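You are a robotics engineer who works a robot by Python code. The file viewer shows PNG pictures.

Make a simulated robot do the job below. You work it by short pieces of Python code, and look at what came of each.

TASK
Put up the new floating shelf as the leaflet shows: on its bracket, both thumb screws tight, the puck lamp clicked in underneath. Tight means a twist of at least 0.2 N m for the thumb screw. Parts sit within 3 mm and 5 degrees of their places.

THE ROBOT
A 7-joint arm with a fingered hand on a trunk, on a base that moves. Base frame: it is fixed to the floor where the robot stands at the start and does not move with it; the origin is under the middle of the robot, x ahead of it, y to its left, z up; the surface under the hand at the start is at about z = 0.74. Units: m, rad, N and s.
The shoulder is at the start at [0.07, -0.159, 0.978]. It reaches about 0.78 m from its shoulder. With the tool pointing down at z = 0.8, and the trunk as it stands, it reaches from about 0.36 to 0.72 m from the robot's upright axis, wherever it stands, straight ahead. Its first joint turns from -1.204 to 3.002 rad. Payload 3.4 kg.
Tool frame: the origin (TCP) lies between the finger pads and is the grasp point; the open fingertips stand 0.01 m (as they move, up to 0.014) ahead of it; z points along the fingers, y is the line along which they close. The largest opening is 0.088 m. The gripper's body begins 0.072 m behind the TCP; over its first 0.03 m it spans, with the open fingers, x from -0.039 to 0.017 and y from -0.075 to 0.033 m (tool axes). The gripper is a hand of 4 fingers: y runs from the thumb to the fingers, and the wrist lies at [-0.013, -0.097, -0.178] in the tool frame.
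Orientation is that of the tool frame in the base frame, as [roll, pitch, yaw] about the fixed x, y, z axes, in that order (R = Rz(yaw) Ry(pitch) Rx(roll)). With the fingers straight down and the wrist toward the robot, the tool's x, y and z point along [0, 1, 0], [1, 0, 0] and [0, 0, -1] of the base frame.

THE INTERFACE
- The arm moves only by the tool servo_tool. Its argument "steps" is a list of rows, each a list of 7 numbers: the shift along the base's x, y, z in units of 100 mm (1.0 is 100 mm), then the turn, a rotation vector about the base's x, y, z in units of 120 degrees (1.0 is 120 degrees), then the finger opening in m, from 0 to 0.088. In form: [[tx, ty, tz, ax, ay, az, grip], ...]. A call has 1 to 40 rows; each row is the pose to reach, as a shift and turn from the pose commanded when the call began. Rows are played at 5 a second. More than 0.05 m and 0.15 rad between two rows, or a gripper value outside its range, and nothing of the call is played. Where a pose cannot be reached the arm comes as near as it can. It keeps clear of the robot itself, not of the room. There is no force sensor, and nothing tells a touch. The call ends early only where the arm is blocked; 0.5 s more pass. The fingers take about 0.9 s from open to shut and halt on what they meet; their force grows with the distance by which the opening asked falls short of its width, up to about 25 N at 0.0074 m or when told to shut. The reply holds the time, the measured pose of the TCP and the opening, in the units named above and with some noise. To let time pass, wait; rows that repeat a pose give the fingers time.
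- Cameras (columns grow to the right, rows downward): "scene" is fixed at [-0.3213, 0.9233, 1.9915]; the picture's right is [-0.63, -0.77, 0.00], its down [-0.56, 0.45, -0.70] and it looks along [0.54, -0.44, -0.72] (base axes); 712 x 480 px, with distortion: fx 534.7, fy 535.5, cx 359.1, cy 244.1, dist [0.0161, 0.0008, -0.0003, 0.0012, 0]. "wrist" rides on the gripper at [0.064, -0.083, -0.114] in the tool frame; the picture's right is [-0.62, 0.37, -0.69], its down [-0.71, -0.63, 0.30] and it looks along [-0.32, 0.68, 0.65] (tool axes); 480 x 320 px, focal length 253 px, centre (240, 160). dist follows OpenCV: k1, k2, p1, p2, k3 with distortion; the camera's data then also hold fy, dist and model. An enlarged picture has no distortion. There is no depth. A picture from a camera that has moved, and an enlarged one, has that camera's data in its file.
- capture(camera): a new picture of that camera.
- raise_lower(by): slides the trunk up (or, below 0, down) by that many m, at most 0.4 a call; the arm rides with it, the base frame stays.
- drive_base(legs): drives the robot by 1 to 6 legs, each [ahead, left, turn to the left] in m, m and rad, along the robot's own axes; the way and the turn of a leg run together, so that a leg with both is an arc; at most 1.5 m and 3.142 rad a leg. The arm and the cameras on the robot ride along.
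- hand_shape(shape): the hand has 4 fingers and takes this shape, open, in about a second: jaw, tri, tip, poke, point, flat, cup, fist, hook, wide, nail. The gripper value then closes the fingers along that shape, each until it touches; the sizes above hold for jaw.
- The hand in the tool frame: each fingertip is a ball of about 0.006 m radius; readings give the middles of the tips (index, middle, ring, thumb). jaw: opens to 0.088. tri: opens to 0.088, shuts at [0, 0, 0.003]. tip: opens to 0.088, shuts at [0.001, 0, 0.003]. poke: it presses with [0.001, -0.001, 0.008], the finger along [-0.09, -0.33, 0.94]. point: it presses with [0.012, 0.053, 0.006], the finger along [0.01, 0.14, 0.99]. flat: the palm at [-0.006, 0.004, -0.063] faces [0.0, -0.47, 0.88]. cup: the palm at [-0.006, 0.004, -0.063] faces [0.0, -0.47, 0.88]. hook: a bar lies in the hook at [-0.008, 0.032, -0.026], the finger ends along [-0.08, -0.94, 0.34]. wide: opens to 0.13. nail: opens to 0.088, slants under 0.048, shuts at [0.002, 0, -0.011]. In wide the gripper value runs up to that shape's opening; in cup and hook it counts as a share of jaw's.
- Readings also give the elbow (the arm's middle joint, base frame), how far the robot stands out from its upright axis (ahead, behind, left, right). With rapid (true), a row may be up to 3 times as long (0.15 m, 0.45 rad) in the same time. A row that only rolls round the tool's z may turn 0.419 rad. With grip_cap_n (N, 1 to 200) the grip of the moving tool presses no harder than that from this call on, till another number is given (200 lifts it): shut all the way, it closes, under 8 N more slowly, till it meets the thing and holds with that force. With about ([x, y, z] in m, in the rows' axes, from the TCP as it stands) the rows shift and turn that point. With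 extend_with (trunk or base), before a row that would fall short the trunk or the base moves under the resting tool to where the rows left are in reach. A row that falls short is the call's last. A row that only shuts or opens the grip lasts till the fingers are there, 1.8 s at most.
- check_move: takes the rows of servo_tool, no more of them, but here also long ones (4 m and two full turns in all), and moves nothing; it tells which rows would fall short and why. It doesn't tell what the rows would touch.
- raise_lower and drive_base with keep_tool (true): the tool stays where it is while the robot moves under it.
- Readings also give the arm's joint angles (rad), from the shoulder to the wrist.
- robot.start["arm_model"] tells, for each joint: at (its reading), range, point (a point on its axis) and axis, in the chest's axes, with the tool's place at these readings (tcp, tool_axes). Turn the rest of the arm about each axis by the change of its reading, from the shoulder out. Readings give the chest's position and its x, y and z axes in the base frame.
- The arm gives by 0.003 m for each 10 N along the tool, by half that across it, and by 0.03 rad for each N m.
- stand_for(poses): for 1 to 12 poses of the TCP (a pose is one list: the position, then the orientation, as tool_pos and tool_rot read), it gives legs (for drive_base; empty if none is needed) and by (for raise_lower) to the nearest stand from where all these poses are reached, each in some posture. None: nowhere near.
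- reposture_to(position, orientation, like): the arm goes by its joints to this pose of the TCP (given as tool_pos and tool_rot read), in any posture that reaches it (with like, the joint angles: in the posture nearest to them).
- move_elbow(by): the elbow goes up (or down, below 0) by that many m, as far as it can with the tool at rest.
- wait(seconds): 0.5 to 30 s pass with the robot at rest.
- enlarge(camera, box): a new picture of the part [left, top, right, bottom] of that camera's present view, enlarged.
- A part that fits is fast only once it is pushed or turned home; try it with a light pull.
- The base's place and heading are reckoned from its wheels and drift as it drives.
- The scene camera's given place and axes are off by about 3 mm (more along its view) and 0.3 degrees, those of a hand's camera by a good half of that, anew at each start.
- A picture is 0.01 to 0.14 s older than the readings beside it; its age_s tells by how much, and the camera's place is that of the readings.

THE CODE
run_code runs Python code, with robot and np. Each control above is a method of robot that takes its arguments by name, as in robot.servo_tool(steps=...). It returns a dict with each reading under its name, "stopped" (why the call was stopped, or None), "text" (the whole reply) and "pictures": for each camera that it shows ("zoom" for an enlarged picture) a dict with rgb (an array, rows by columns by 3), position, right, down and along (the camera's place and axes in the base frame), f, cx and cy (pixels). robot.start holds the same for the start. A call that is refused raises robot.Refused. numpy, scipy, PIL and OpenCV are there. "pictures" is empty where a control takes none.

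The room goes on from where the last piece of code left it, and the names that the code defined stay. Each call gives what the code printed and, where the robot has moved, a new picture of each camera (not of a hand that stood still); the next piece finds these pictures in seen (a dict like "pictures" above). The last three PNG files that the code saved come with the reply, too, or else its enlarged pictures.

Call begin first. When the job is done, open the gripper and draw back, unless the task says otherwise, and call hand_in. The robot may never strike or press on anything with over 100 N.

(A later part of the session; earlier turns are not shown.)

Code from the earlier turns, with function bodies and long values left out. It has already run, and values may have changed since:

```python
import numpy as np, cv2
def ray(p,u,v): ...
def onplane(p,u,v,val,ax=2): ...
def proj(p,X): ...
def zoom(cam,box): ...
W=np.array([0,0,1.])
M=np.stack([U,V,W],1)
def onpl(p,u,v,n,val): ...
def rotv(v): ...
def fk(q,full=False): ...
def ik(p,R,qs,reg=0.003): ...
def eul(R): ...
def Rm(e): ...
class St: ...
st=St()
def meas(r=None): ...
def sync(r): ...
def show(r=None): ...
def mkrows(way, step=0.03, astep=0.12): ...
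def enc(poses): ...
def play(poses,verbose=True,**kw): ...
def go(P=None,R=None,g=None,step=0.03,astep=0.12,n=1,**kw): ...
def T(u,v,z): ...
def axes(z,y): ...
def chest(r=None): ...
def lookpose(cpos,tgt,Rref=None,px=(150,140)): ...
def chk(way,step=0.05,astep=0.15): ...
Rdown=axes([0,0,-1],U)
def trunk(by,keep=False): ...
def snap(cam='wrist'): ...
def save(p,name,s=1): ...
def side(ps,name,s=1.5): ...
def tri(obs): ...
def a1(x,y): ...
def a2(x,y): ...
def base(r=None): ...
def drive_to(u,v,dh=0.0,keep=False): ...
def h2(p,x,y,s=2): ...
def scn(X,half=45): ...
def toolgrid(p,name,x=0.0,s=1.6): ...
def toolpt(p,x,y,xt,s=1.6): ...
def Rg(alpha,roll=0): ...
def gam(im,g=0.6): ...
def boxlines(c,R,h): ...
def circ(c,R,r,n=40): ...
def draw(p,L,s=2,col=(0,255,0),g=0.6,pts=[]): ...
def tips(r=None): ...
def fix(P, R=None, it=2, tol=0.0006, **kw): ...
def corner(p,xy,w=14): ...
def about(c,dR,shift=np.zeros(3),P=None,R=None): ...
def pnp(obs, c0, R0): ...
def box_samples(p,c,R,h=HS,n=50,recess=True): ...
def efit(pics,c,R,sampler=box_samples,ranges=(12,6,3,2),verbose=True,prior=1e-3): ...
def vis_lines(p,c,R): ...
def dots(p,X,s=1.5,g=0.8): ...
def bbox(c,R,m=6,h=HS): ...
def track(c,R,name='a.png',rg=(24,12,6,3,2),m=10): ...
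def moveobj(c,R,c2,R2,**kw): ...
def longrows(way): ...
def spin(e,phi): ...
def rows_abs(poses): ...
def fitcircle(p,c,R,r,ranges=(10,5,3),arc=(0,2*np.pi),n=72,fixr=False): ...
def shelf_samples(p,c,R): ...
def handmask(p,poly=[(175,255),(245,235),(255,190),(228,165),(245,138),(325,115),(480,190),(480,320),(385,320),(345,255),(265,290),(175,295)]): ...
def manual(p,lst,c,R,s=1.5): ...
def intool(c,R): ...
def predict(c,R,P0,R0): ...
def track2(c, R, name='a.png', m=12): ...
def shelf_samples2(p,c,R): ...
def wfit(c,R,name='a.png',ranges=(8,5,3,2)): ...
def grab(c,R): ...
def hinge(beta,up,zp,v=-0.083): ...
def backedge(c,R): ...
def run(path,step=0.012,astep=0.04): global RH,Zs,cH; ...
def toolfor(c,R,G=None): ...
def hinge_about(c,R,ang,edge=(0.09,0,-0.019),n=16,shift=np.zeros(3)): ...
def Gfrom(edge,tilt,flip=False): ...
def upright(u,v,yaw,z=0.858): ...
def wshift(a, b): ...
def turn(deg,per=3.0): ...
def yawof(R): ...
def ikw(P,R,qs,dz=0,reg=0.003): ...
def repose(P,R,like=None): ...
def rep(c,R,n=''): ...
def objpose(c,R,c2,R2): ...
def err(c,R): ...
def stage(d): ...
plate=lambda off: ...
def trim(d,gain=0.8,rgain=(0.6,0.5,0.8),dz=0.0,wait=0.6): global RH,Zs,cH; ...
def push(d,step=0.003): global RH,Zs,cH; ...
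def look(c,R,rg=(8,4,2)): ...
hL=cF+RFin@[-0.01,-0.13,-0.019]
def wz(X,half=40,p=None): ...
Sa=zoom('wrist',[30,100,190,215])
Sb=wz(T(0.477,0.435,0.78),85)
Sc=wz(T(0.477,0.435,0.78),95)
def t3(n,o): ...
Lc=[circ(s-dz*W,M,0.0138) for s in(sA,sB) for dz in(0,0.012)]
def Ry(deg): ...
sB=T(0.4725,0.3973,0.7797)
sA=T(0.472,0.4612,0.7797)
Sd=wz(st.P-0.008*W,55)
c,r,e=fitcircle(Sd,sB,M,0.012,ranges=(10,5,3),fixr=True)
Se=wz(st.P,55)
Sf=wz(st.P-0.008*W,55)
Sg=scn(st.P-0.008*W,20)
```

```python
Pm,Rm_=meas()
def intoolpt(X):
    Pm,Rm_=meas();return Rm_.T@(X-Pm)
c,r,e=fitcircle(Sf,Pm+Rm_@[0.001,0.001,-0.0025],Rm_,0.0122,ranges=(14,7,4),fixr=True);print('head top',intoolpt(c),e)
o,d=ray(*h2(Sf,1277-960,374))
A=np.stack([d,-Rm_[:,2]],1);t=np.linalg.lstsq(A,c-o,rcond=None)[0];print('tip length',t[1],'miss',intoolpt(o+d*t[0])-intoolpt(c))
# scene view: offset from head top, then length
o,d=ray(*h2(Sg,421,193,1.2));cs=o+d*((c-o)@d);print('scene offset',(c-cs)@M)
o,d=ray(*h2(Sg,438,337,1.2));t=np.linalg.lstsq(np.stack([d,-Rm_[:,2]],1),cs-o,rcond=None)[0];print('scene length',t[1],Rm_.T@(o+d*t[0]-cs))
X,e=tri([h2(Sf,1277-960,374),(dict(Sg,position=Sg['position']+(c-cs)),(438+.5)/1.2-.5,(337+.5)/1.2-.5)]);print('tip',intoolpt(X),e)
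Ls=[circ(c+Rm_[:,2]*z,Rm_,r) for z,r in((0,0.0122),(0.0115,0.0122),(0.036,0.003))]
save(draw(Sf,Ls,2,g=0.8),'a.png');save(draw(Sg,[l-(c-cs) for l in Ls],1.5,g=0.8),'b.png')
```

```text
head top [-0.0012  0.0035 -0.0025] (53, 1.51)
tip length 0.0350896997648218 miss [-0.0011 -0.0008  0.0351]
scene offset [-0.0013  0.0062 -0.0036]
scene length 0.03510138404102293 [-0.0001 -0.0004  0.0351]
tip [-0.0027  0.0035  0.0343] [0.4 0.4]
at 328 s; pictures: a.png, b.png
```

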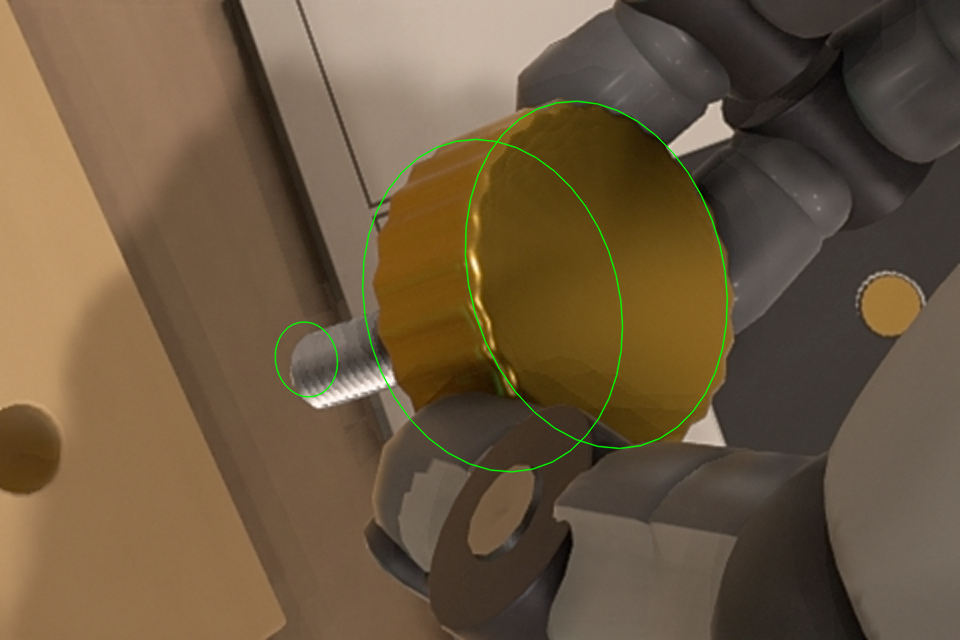

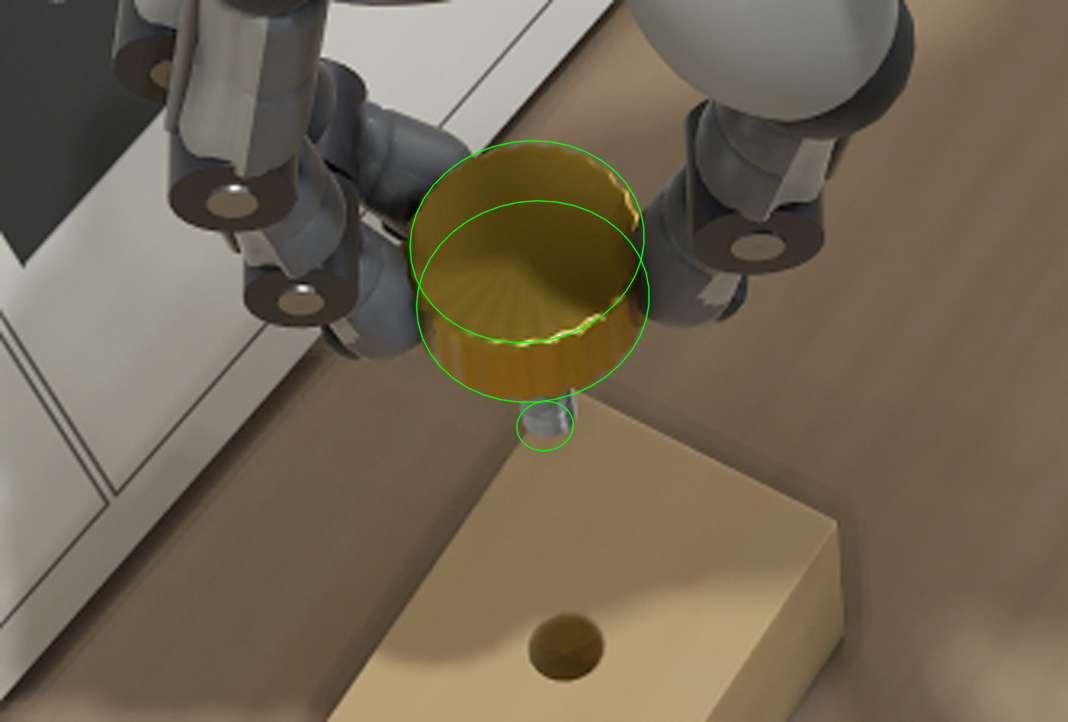

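```python
go(T(0.45,0.33,0.92),step=0.02)
trunk(0.17)
go(T(0.45,0.17,1.12),step=0.03)
drive_to(0.15,0.19)
hLr=hL+T(-0.002,0.008,-0.002)
poses=[(hLr+0.06*W,Ry(25))]+[(hLr+0.02*W,Ry(a)) for a in (25,50,75,100,75,50,25,0,-25,-50,-80)]
r=robot.check_move(steps=rows_abs(poses));print(r['text'])
```

```text
t 329.9 uvz [0.4502 0.3301 0.9193] cmd-err mm [ 0.2  0.1 -0.7] deg [ 0.33 -0.29  0.16] open 0.0186 q [ 2.63  0.21  0.74  2.05 -1.42 -0.5   1.24] stop None
t 332.4 uvz [0.4492 0.3294 1.0875] cmd-err mm [0. 0. 0.] deg [0. 0. 0.] open 0.0186 q [ 2.62  0.22  0.74  2.06 -1.44 -0.51  1.24] stop None
t 334.3 uvz [0.4524 0.1691 1.1224] cmd-err mm [ 2.4 -0.9  2.4] deg [-0.15  0.06 -0.06] open 0.0187 q [ 2.79  0.81  0.55  2.18 -1.33 -0.68  0.65] stop None
t 335.6 uvz [0.6046 0.0849 1.1191] cmd-err mm [0. 0. 0.] deg [0. 0. 0.] open 0.0187 q [ 2.79  0.81  0.55  2.18 -1.33 -0.69  0.66] stop None
base (array([0.149 , 0.1913]), np.float64(0.003027564561247531))
every row is in reach
fingertips at the last pose, as now bent (base frame): [[0.678, 0.347, 1.05], [0.664, 0.341, 1.05], [0.643, 0.349, 1.108], [0.655, 0.369, 1.051]]
at 336 s; pictures: scene, wrist
```

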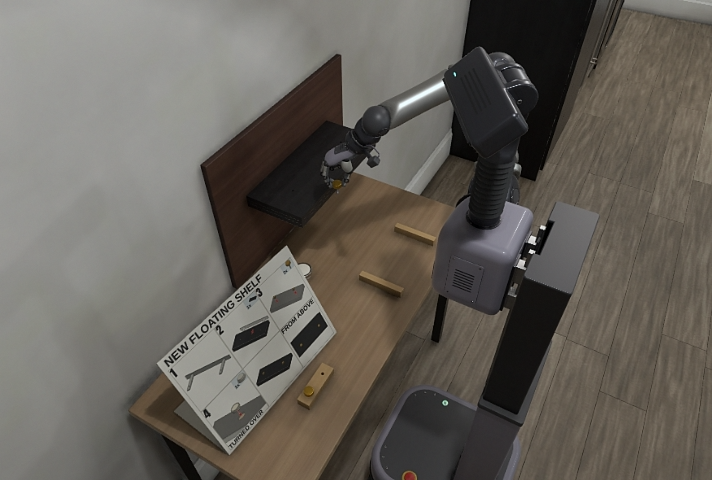

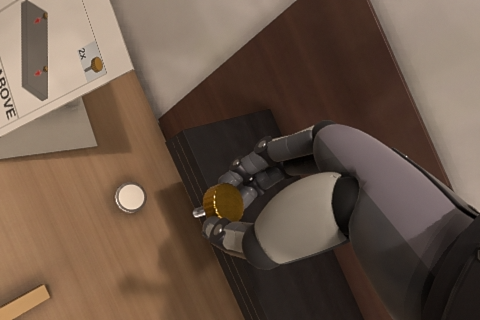

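```python
go(hLr+0.075*W,Ry(25),step=0.02)
Ha=wz(hLr+0.02*W,50);Ha0=snap()
go(hLr+0.045*W,step=0.008)
Hb=wz(hLr+0.006*W,40);Hc=scn(hL+0.02*W,20)
side([gam(Ha['rgb'],0.6),gam(Hb['rgb'],0.6)],'a.png',2);save(gam(Hc['rgb'],0.7),'b.png',1.5)
```

```text
t 338.5 uvz [0.7487 0.0806 1.1072] cmd-err mm [-3.2  1.3  1.9] deg [-0.12 -0.16  0.4 ] open 0.0175 q [ 2.31  0.61  0.76  1.53 -1.1  -0.68  0.24] stop None
t 339.7 uvz [0.7496 0.0829 1.0776] cmd-err mm [-2.3  3.6  2.3] deg [-0.12 -0.16  0.4 ] open 0.0174 q [ 2.27  0.6   0.72  1.55 -1.13 -0.6   0.27] stop None
at 340 s; pictures: scene, wrist, a.png, b.png
```

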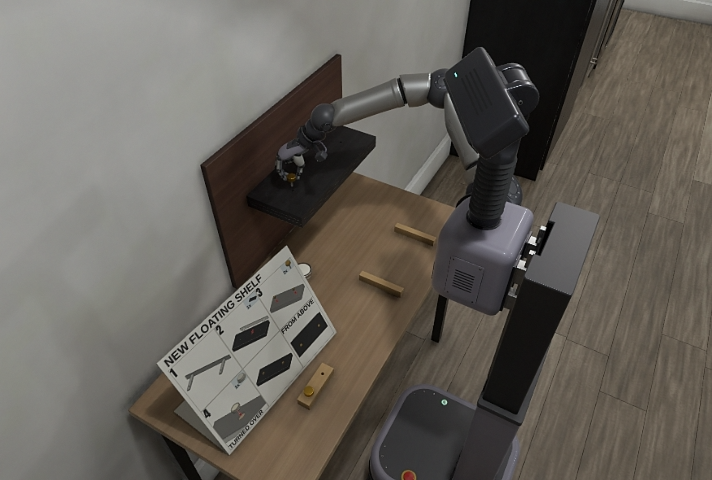

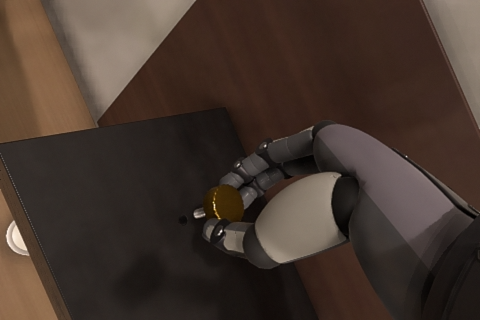

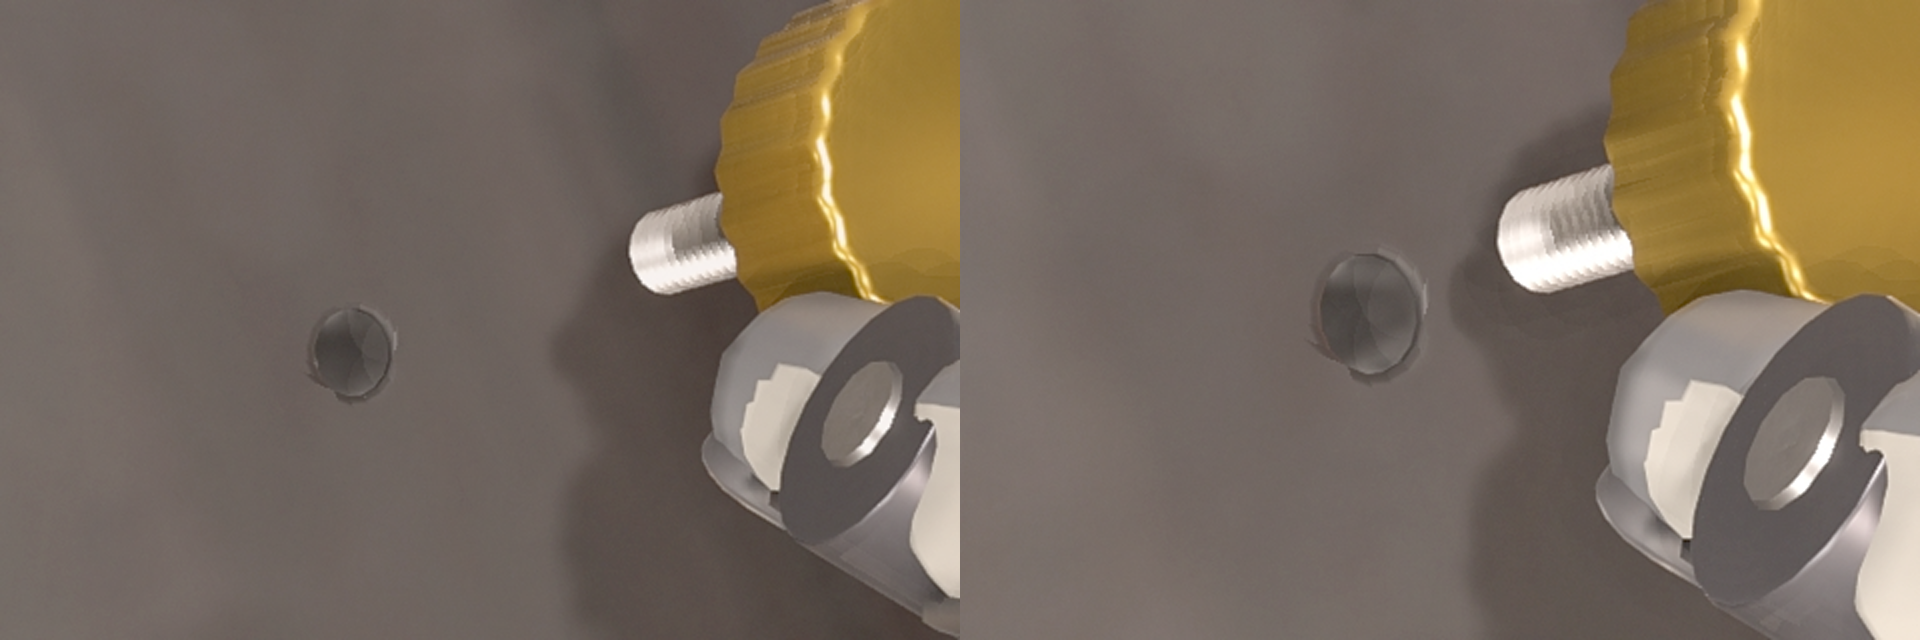

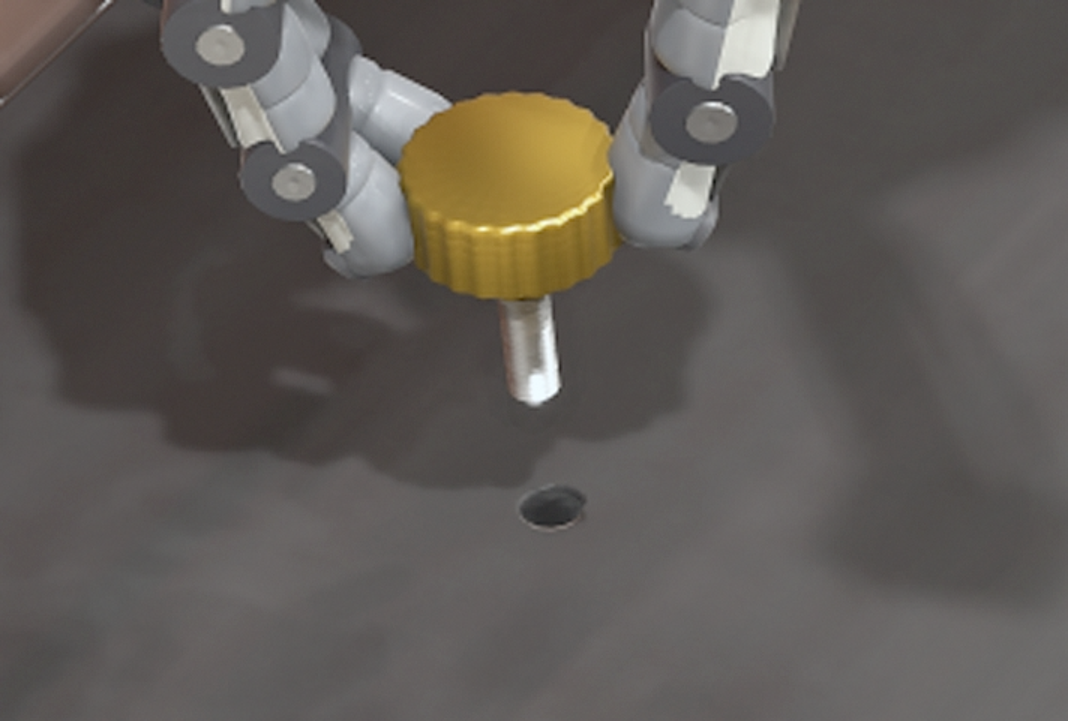

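```python
def anchor(p,u,v,X):
    o,d=ray(p,u,v);Y=o+d*((X-o)@d);return dict(p,position=np.array(p['position'])+X-Y)
def relpt(wobs,sobs,holeW,holeS,Xh,zr=1.031):
    # wrist and scene pixel of a point, of the hole; gives point minus hole
    Xw=onplane(*holeW,zr);pw=dict(holeW[0],position=np.array(holeW[0]['position'])+Xh-Xw);ps=anchor(*holeS,Xh)
    X,e=tri([(pw,*wobs[1:]),(ps,*sobs[1:])]);return X-Xh,e,Xw
d,e,Xw=relpt(h2(Hb,1539-960,240),h2(Hc,536,388,1.5),h2(Hb,1369-960,314),h2(Hc,551,507,1.5),hL)
print('tip-hole',d@M*1000,e,'hole in robot frame',Xw@M,'from higher view',onplane(*h2(Ha,352,352),1.031)@M,'tip in tool',intoolpt(Xw+d))
ps=anchor(*h2(Hc,551,507,1.5),hL);o,dd=ray(*h2(ps,506,160,1.5));t=np.linalg.lstsq(np.stack([dd,-W],1),hL+d-o,rcond=None)[0];print('length',t[1],'lean',(o+dd*t[0]-hL-d)@M)
tipT=intoolpt(Xw+d)
```

```text
tip-hole [-0.9821  1.7049 19.7369] [0.2 0.2] hole in robot frame [0.7499 0.0799 1.031 ] from higher view [0.7508 0.08   1.031 ] tip in tool [-0.0008 -0.0013  0.0269]
length 0.03323624886733994 lean [0.0002 0.0001 0.0332]
at 340 s; pictures: none, as the robot has not moved
```

```python
go(st.P+T(0.001,-0.0017,-0.0155),step=0.004);go(n=2)
Hb=wz(Xw+0.004*W,40);Hc=scn(hL+0.02*W,20)
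save(gam(Hb['rgb'],0.7),'a.png',2);save(gam(Hc['rgb'],0.7),'b.png',1.5)
```

```text
t 340.9 uvz [0.7496 0.0797 1.0631] cmd-err mm [-3.3  2.1  3.3] deg [-0.12 -0.16  0.4 ] open 0.0174 q [ 2.26  0.6   0.69  1.56 -1.15 -0.56  0.28] stop None
t 341.4 uvz [0.7499 0.0797 1.0632] cmd-err mm [-3.   2.1  3.4] deg [-0.12 -0.16  0.4 ] open 0.0174 q [ 2.26  0.6   0.69  1.56 -1.15 -0.56  0.28] stop None
at 341 s; pictures: scene, wrist, a.png, b.png
```

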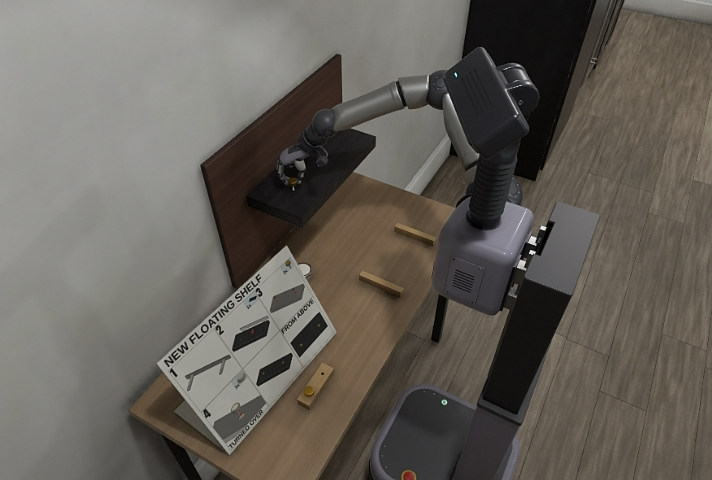

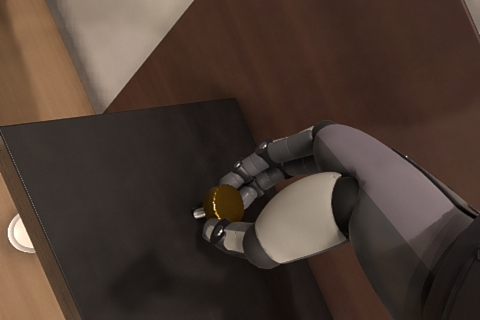

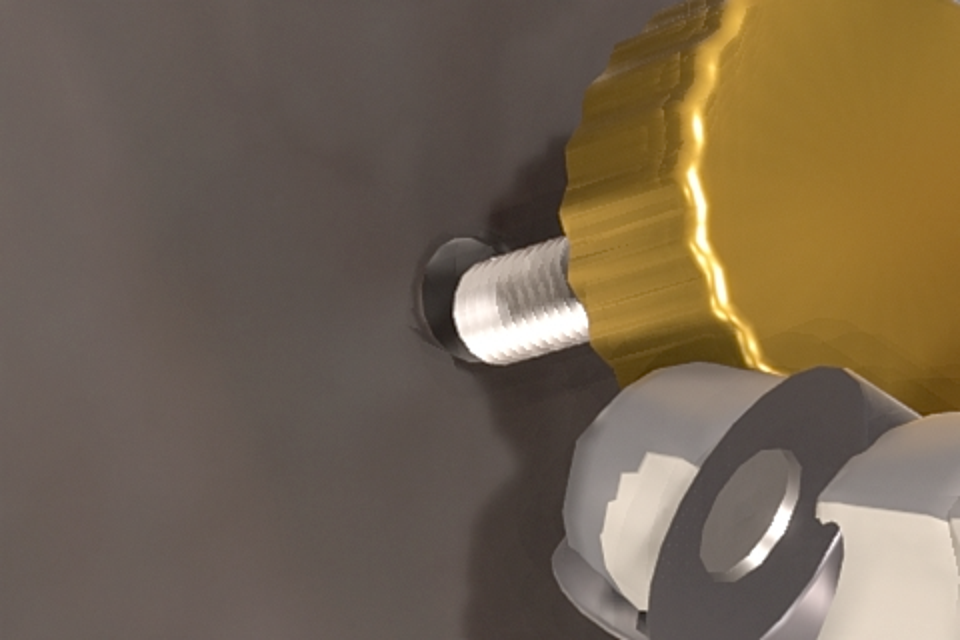

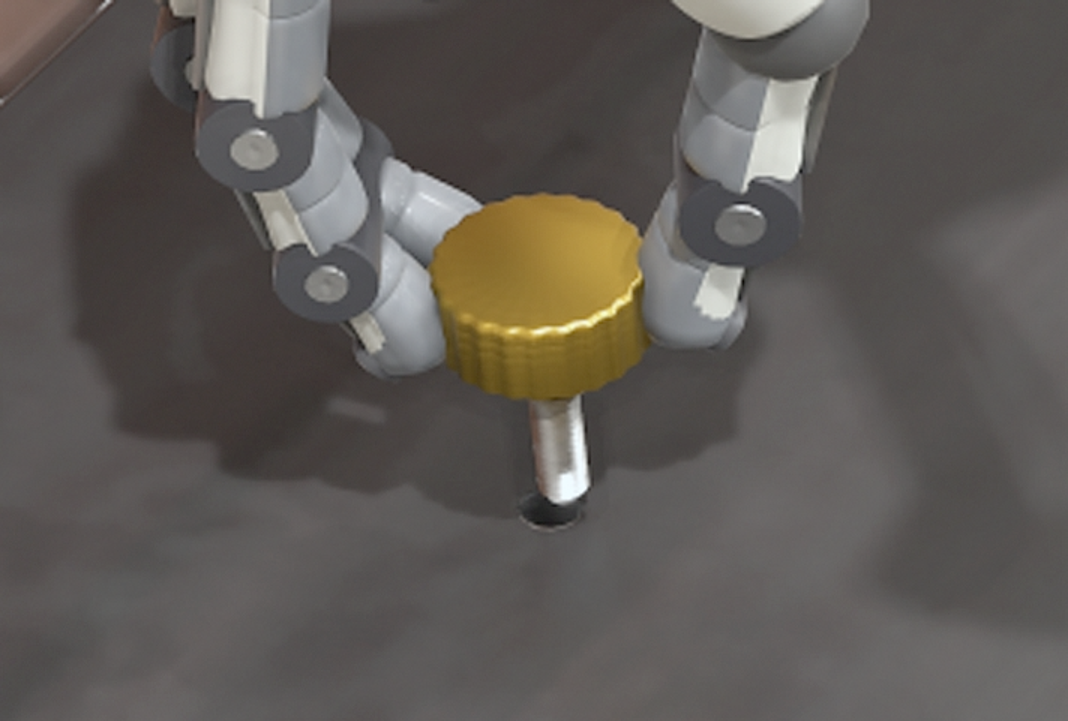

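```python
d,e,Xw=relpt(h2(Hb,496,311),h2(Hc,566,486,1.5),h2(Hb,474,300),h2(Hc,551,507,1.5),hL,zr=1.029)
print('tip-hole',d@M*1000,e,Xw@M)
go(st.P-np.r_[d[:2],0]-0.001*W,n=3);go(n=2)
Hb=wz(Xw+0.004*W,40);Hc=scn(hL+0.02*W,20)
save(gam(Hb['rgb'],0.7),'a.png',2);save(gam(Hc['rgb'],0.7),'b.png',1.5)
```

```text
tip-hole [-1.8593 -0.6214  3.6913] [0.2 0.2] [0.7505 0.0788 1.029 ]
t 342.4 uvz [0.7514 0.0806 1.0617] cmd-err mm [-3.4  2.4  2.9] deg [-0.12 -0.16  0.4 ] open 0.0174 q [ 2.25  0.59  0.69  1.55 -1.15 -0.56  0.28] stop None
t 342.8 uvz [0.7514 0.0807 1.0617] cmd-err mm [-3.3  2.5  2.9] deg [-0.12 -0.16  0.4 ] open 0.0174 q [ 2.25  0.59  0.7   1.55 -1.15 -0.56  0.28] stop None
at 343 s; pictures: scene, wrist, a.png, b.png
```

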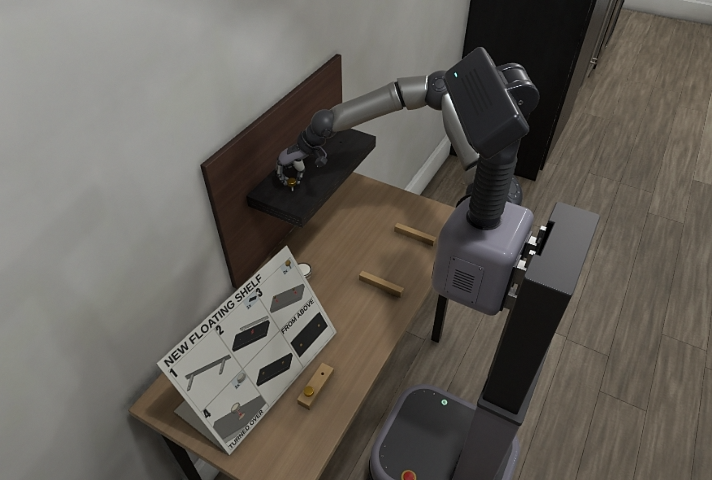

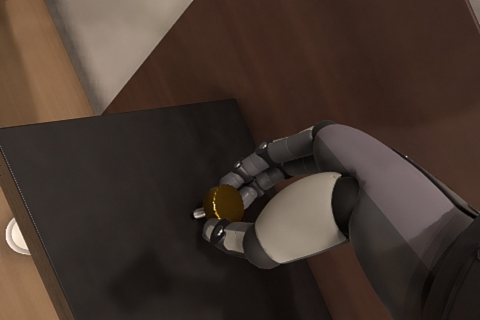

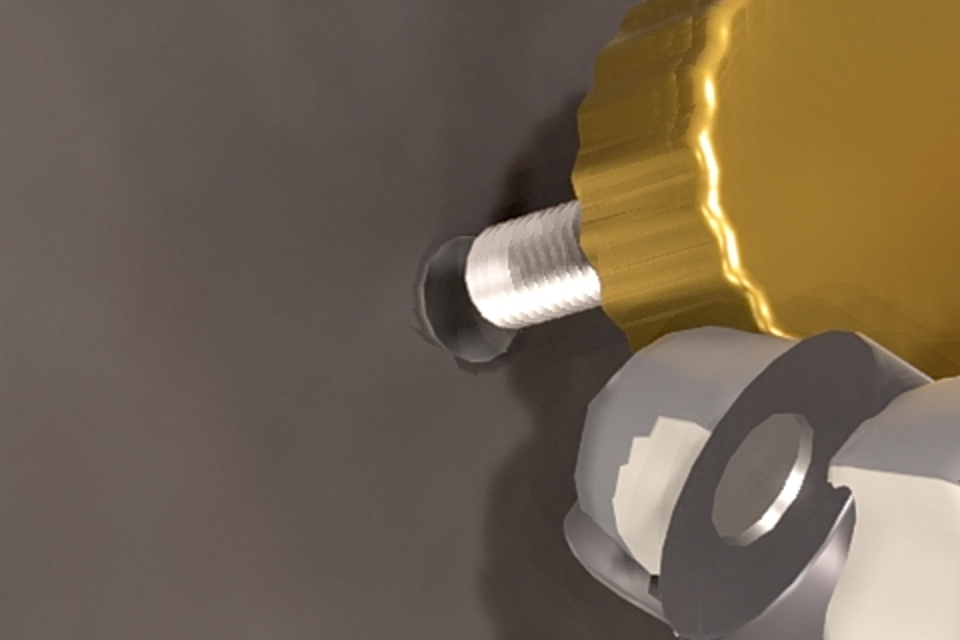

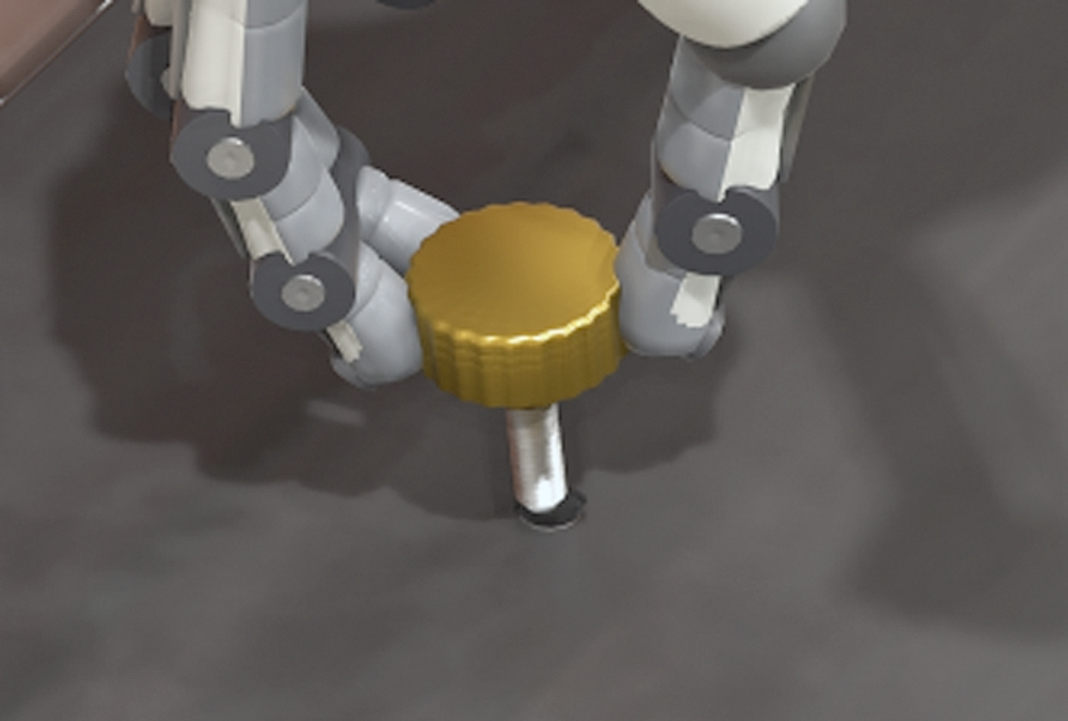

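```python
d,e,Xw=relpt(h2(Hb,508,275),h2(Hc,542,496,1.5),h2(Hb,476,299),h2(Hc,551,507,1.5),hL,zr=1.029)
print('tip-hole',d@M*1000,e,Xw@M)
go(st.P-0.7*np.r_[d[:2],0]-0.001*W,n=2)
go(st.P-0.006*W,step=0.0015)
Hb=wz(Xw+0.01*W,45);Hc=scn(hL+0.02*W,20)
save(gam(Hb['rgb'],0.7),'a.png',2);save(gam(Hc['rgb'],0.7),'b.png',1.5)
```

```text
tip-hole [0.8983 0.5901 1.9964] [0.3 0.3] [0.752  0.0794 1.029 ]
t 343.6 uvz [0.75   0.0806 1.061 ] cmd-err mm [-4.1  2.8  3.2] deg [-0.07 -0.26  0.4 ] open 0.0174 q [ 2.25  0.59  0.69  1.56 -1.15 -0.56  0.28] stop None
t 344.7 uvz [0.7518 0.0798 1.054 ] cmd-err mm [-2.3  2.   2.2] deg [-0.12 -0.16  0.4 ] open 0.0174 q [ 2.24  0.58  0.68  1.55 -1.16 -0.54  0.28] stop None
at 345 s; pictures: scene, wrist, a.png, b.png
```

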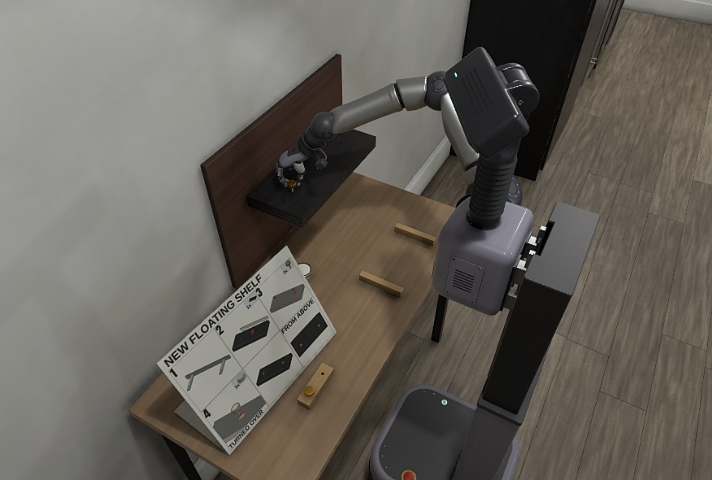

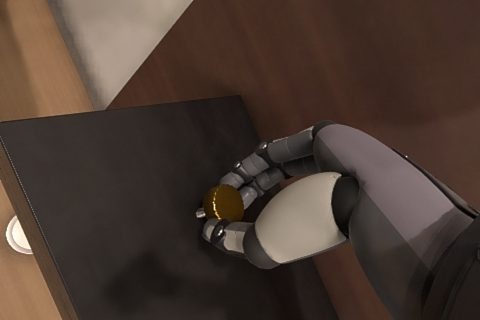

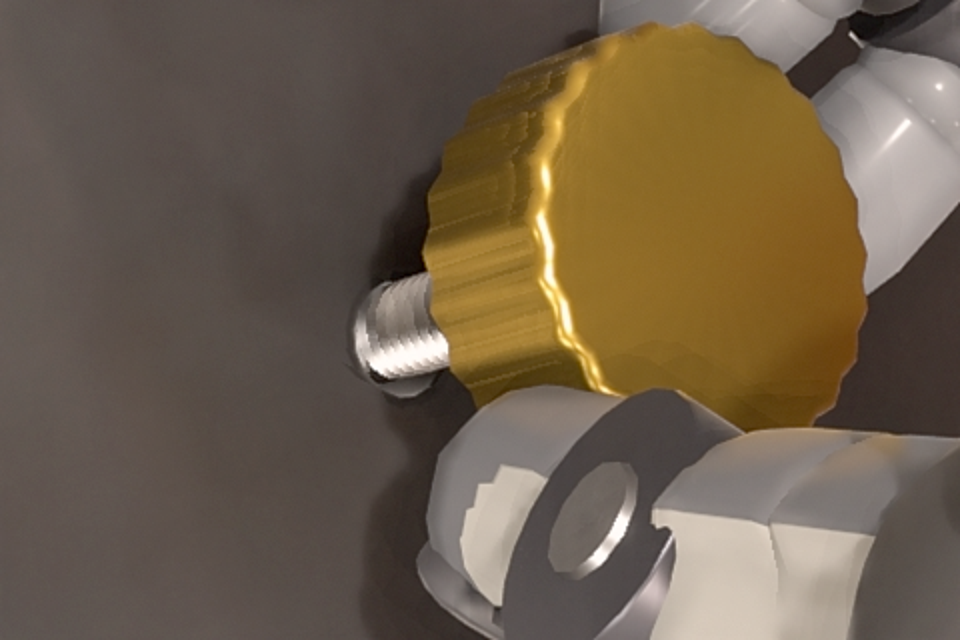

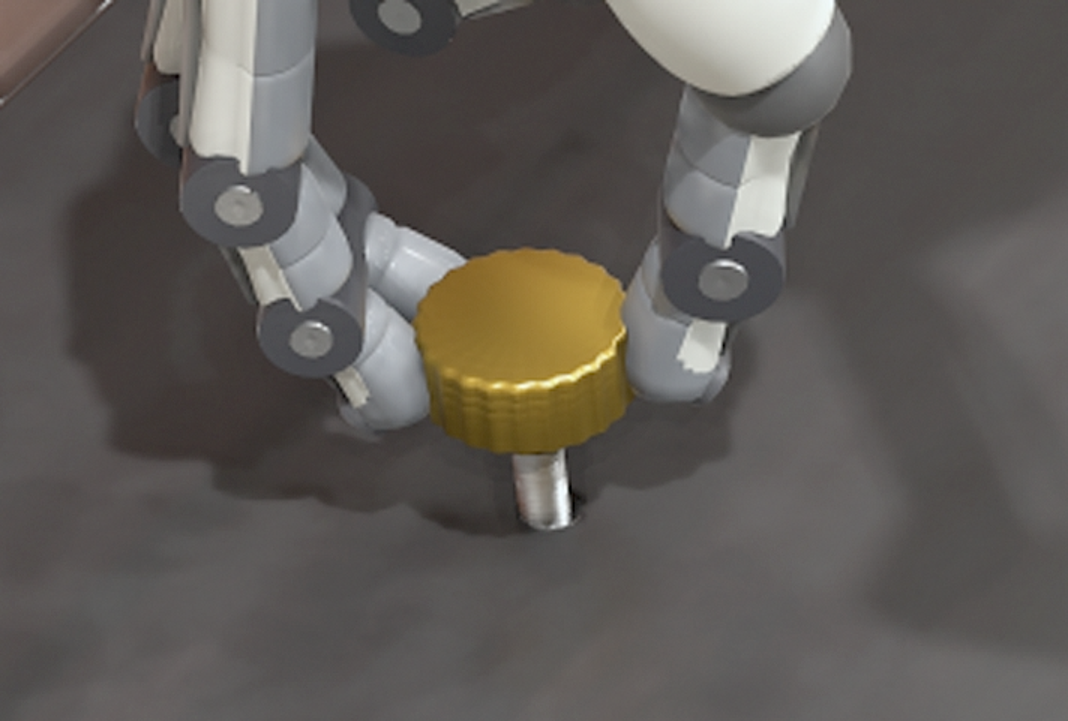

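```python
def headz(h,z0=None,name=None,p=None):
    p=p or scn(h+0.02*W,20)
    im=p['rgb'].astype(float);hsv=cv2.cvtColor(p['rgb'],cv2.COLOR_RGB2HSV)
    m=((hsv[...,1]>130)&(hsv[...,0]>10)&(hsv[...,0]<32)&(hsv[...,2]>35)).astype(np.uint8)
    m=cv2.morphologyEx(m,cv2.MORPH_CLOSE,np.ones((7,7),np.uint8))
    n,lab,stt,cen=cv2.connectedComponentsWithStats(m);q=proj(p,h+0.016*W)
    k=1+np.argmax(stt[1:,4]/(1+np.linalg.norm(cen[1:]-q,axis=1)/60));m=lab==k
    ys=np.where(m.sum(1)>=10)[0];top,bot=ys.min(),ys.max()
    zs=np.linspace(0.008,0.04,200)
    zt=np.interp(-top,[-proj(p,circ(h+z*W,M,0.0122))[:,1].min() for z in zs],zs)
    zb=np.interp(-bot,[-proj(p,circ(h+z*W,M,0.0122))[:,1].max() for z in zs-0.011],zs-0.011)
    if name: save(draw(p,[circ(h+zt*W,M,0.0122),circ(h+zb*W,M,0.0122)],1.5,g=0.75),name)
    return round(zt*1000,2),round(zb*1000,2)
hLs=onplane(*h2(Hc,551,507,1.5),hL[2]);print(hLs@M)
print(headz(hLs))
for k in range(5):
    go(st.P+T(-0.0001,0,-0.0025),n=2);print('   head',headz(hLs,name='b.png'),st.r['fingertips'])
    if (meas()[0]-st.P)[2]>0.0052:break
```

```text
[0.7538 0.0717 1.0323]
(np.float64(28.44), np.float64(18.31))
t 345.5 uvz [0.7501 0.0823 1.0522] cmd-err mm [-3.9  4.5  2.9] deg [-0.12 -0.16  0.4 ] open 0.0174 q [ 2.24  0.58  0.68  1.56 -1.16 -0.53  0.29] stop None
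   head (np.float64(25.55), np.float64(15.4)) [[0.0071, 0.0162, 0.0032], [-0.0071, 0.0124, 0.0028], [-0.0206, -0.0039, -0.0543], [0.0012, -0.0146, 0.0021]]
t 346.1 uvz [0.7488 0.081  1.0504] cmd-err mm [-5.2  3.2  3.6] deg [-0.12 -0.16  0.4 ] open 0.0174 q [ 2.24  0.58  0.67  1.56 -1.17 -0.53  0.3 ] stop None
   head (np.float64(22.88), np.float64(12.7)) [[0.0071, 0.0162, 0.0032], [-0.0071, 0.0124, 0.0028], [-0.0206, -0.0039, -0.0543], [0.0012, -0.0146, 0.0021]]
t 346.7 uvz [0.75   0.0819 1.0471] cmd-err mm [-3.8  4.1  2.8] deg [-0.07 -0.26  0.4 ] open 0.0174 q [ 2.24  0.58  0.67  1.56 -1.17 -0.52  0.3 ] stop None
   head (np.float64(21.54), np.float64(11.35)) [[0.0071, 0.0162, 0.0032], [-0.0071, 0.0124, 0.0028], [-0.0206, -0.0039, -0.0543], [0.0012, -0.0146, 0.0021]]
t 347.3 uvz [0.7489 0.0798 1.0462] cmd-err mm [-4.8  2.   4.4] deg [-0.12 -0.16  0.4 ] open 0.0174 q [ 2.22  0.59  0.68  1.56 -1.18 -0.53  0.3 ] stop None
   head (np.float64(19.53), np.float64(9.55)) [[0.0071, 0.0162, 0.0032], [-0.0074, 0.0139, 0.0028], [-0.0206, -0.0039, -0.0543], [-0.0009, -0.0149, 0.0022]]
t 347.9 uvz [0.7489 0.0798 1.0459] cmd-err mm [-4.7  2.   6.6] deg [ 0.01 -0.29  0.28] open 0.0171 q [ 2.22  0.59  0.68  1.56 -1.19 -0.52  0.31] stop None
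   head (np.float64(19.53), np.float64(9.55)) [[0.0073, 0.0153, 0.0026], [-0.0074, 0.0139, 0.0028], [-0.0206, -0.0039, -0.0543], [-0.0009, -0.0149, 0.0022]]
at 348 s; pictures: scene, wrist, b.png
```

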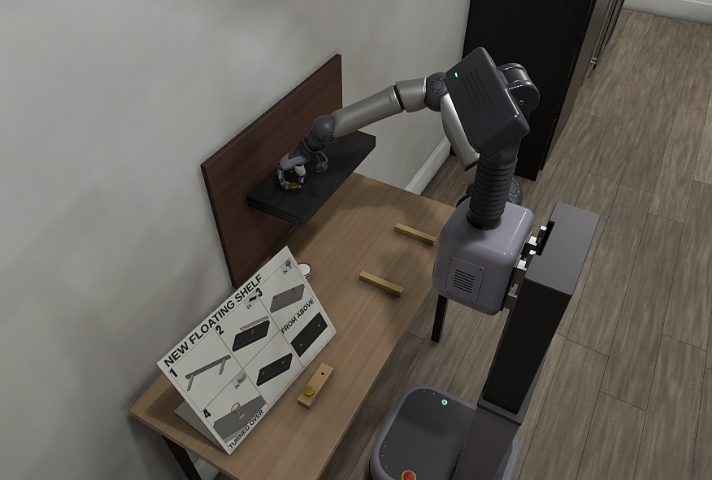

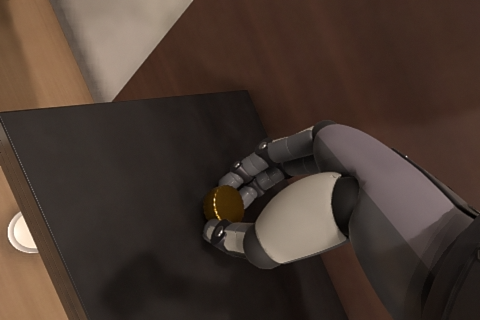

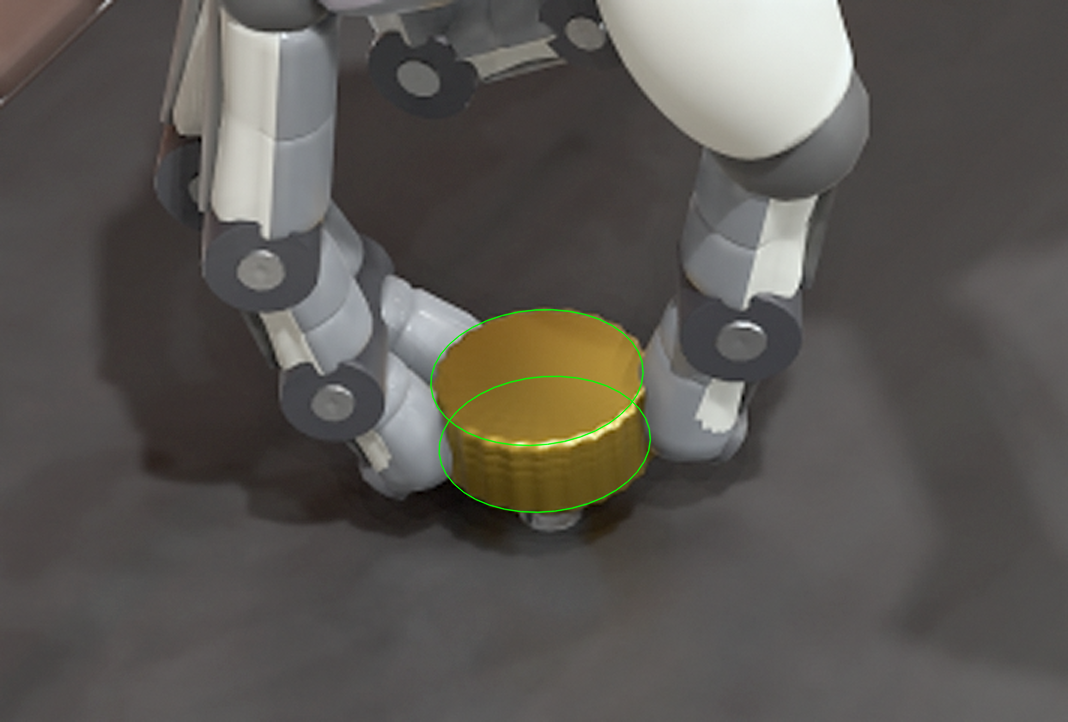

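```python
def yawnow(R=None):
    R=st.R if R is None else R;d=R@Rdown.T;return np.degrees(np.arctan2(d[1,0],d[0,0]))
def twist(deg,dz=0.0,per=7.0,cen=(0,0),g=None,**kw):
    n=int(np.ceil(abs(deg)/per));c=st.P+st.R@[cen[0],cen[1],0]
    return play([(*about(c,rotv(W*np.radians(deg)*k/n),dz*W*k/n),st.g if g is None else g) for k in range(1,n+1)],**kw)
go(st.P+0.0012*W,n=1)
twist(-50,-0.0002,per=5,cen=(0,0.001));print(headz(hLs),st.r['fingertips'])
twist(-50,-0.0002,per=5,cen=(0,0.001));print(headz(hLs,name='b.png'),st.r['fingertips'])
Hb=wz(st.P,45);save(gam(Hb['rgb'],0.7),'a.png',1.5)
```

```text
t 348.6 uvz [0.7498 0.0796 1.0448] cmd-err mm [-3.8  1.8  4.3] deg [-0.04 -0.31  0.28] open 0.0187 q [ 2.23  0.59  0.67  1.57 -1.19 -0.52  0.32] stop None
t 351.0 uvz [0.7485 0.0807 1.0446] cmd-err mm [-5.1  2.   4.3] deg [-0.03 -0.34  0.32] open 0.0193 q [ 2.4   0.1   0.35  1.59 -1.28 -0.65  1.54] stop None
(np.float64(19.31), np.float64(9.33)) [[0.0076, 0.0163, 0.0026], [-0.007, 0.0138, 0.0034], [-0.0206, -0.0039, -0.0543], [0.001, -0.015, 0.0017]]
t 353.5 uvz [0.7485 0.082  1.0446] cmd-err mm [-5.8  2.8  4.5] deg [0.07 0.08 0.01] open 0.0193 q [ 2.2  -0.12  0.33  1.15 -0.9  -1.26  1.98] stop None
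(np.float64(19.08), np.float64(10.68)) [[0.0076, 0.0163, 0.0026], [-0.007, 0.0138, 0.0034], [-0.0206, -0.0039, -0.0543], [0.001, -0.015, 0.0017]]
at 353 s; pictures: scene, wrist, b.png, a.png
```

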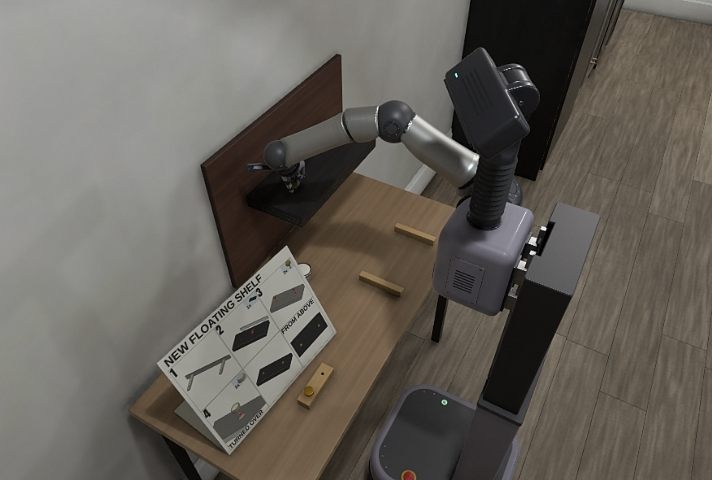

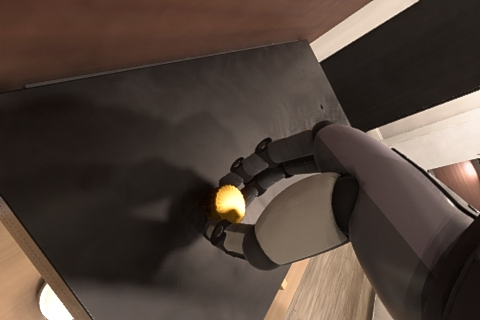

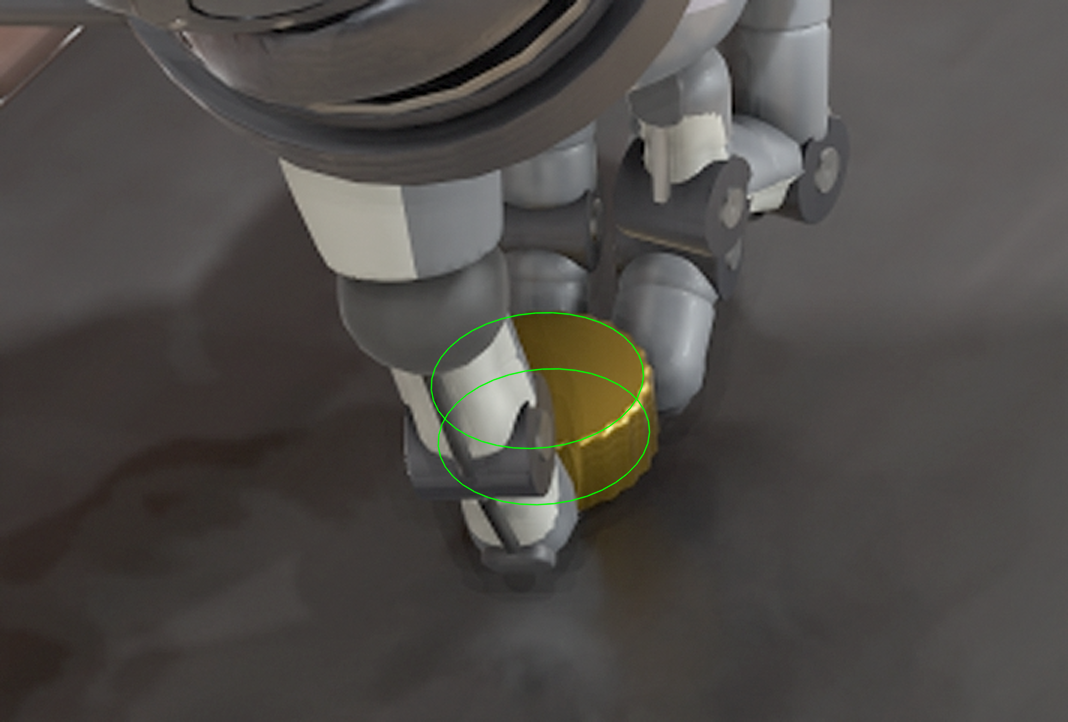

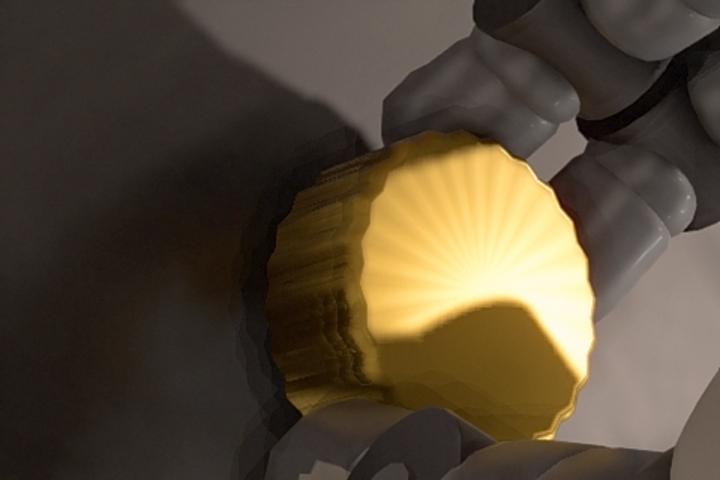

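```python
def headtool(zt=-0.003):
    p=wz(meas()[0],45);Pm,Rm_=meas()
    c,r,e=fitcircle(p,Pm+Rm_@[0,0.001,zt],Rm_,0.0121,ranges=(24,12,5),fixr=True);return (intoolpt(c)*1000).round(1),e,draw(p,[circ(c,Rm_,0.0121)],1.3,g=0.7)
go(st.P+0.0015*W,g=0.0,n=1,verbose=False)
st.g=0.02;go(g=0.042,n=3)
ims=[]
a=headtool();print(yawnow(),a[:2]);ims.append(a[2])
twist(100,cen=(0,0.001),per=8);a=headtool();print(yawnow(),a[:2],headz(hLs,name='b.png'));ims.append(a[2])
twist(75,cen=(0,0.001),per=8);a=headtool();print(yawnow(),a[:2]);ims.append(a[2])
side(ims,'a.png',1);print(st.r['fingertips'])
```

```text
t 355.6 uvz [0.75   0.0811 1.0453] cmd-err mm [-4.3  2.   3.7] deg [0.14 0.27 0.13] open 0.041 q [ 2.2  -0.11  0.33  1.14 -0.9  -1.26  1.98] stop None
-75.00000000000003 (array([-0. , -1.1, -3. ]), (60, 1.55))
t 358.8 uvz [0.7504 0.081  1.0438] cmd-err mm [-3.2  3.2  2.2] deg [-0.14  0.03  0.11] open 0.0415 q [ 2.23  0.58  0.66  1.56 -1.17 -0.52  0.3 ] stop None
24.99999999999998 (array([-1.6,  0.3, -3. ]), (64, 1.2)) (np.float64(19.31), np.float64(9.1))
t 361.4 uvz [0.7503 0.0804 1.0447] cmd-err mm [-4.5  3.2  3.1] deg [ 0.35 -0.11  0.18] open 0.0415 q [ 1.69  0.4   1.31  0.65 -0.68 -1.5  -1.55] stop None
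99.99999999999999 (array([-2.1,  1.2, -3. ]), (59, 1.59))
[[0.0068, 0.0271, 0.0024], [-0.0065, 0.0271, 0.0032], [-0.0213, -0.0058, -0.0461], [0.0002, -0.0272, 0.002]]
at 361 s; pictures: scene, wrist, b.png, a.png
```

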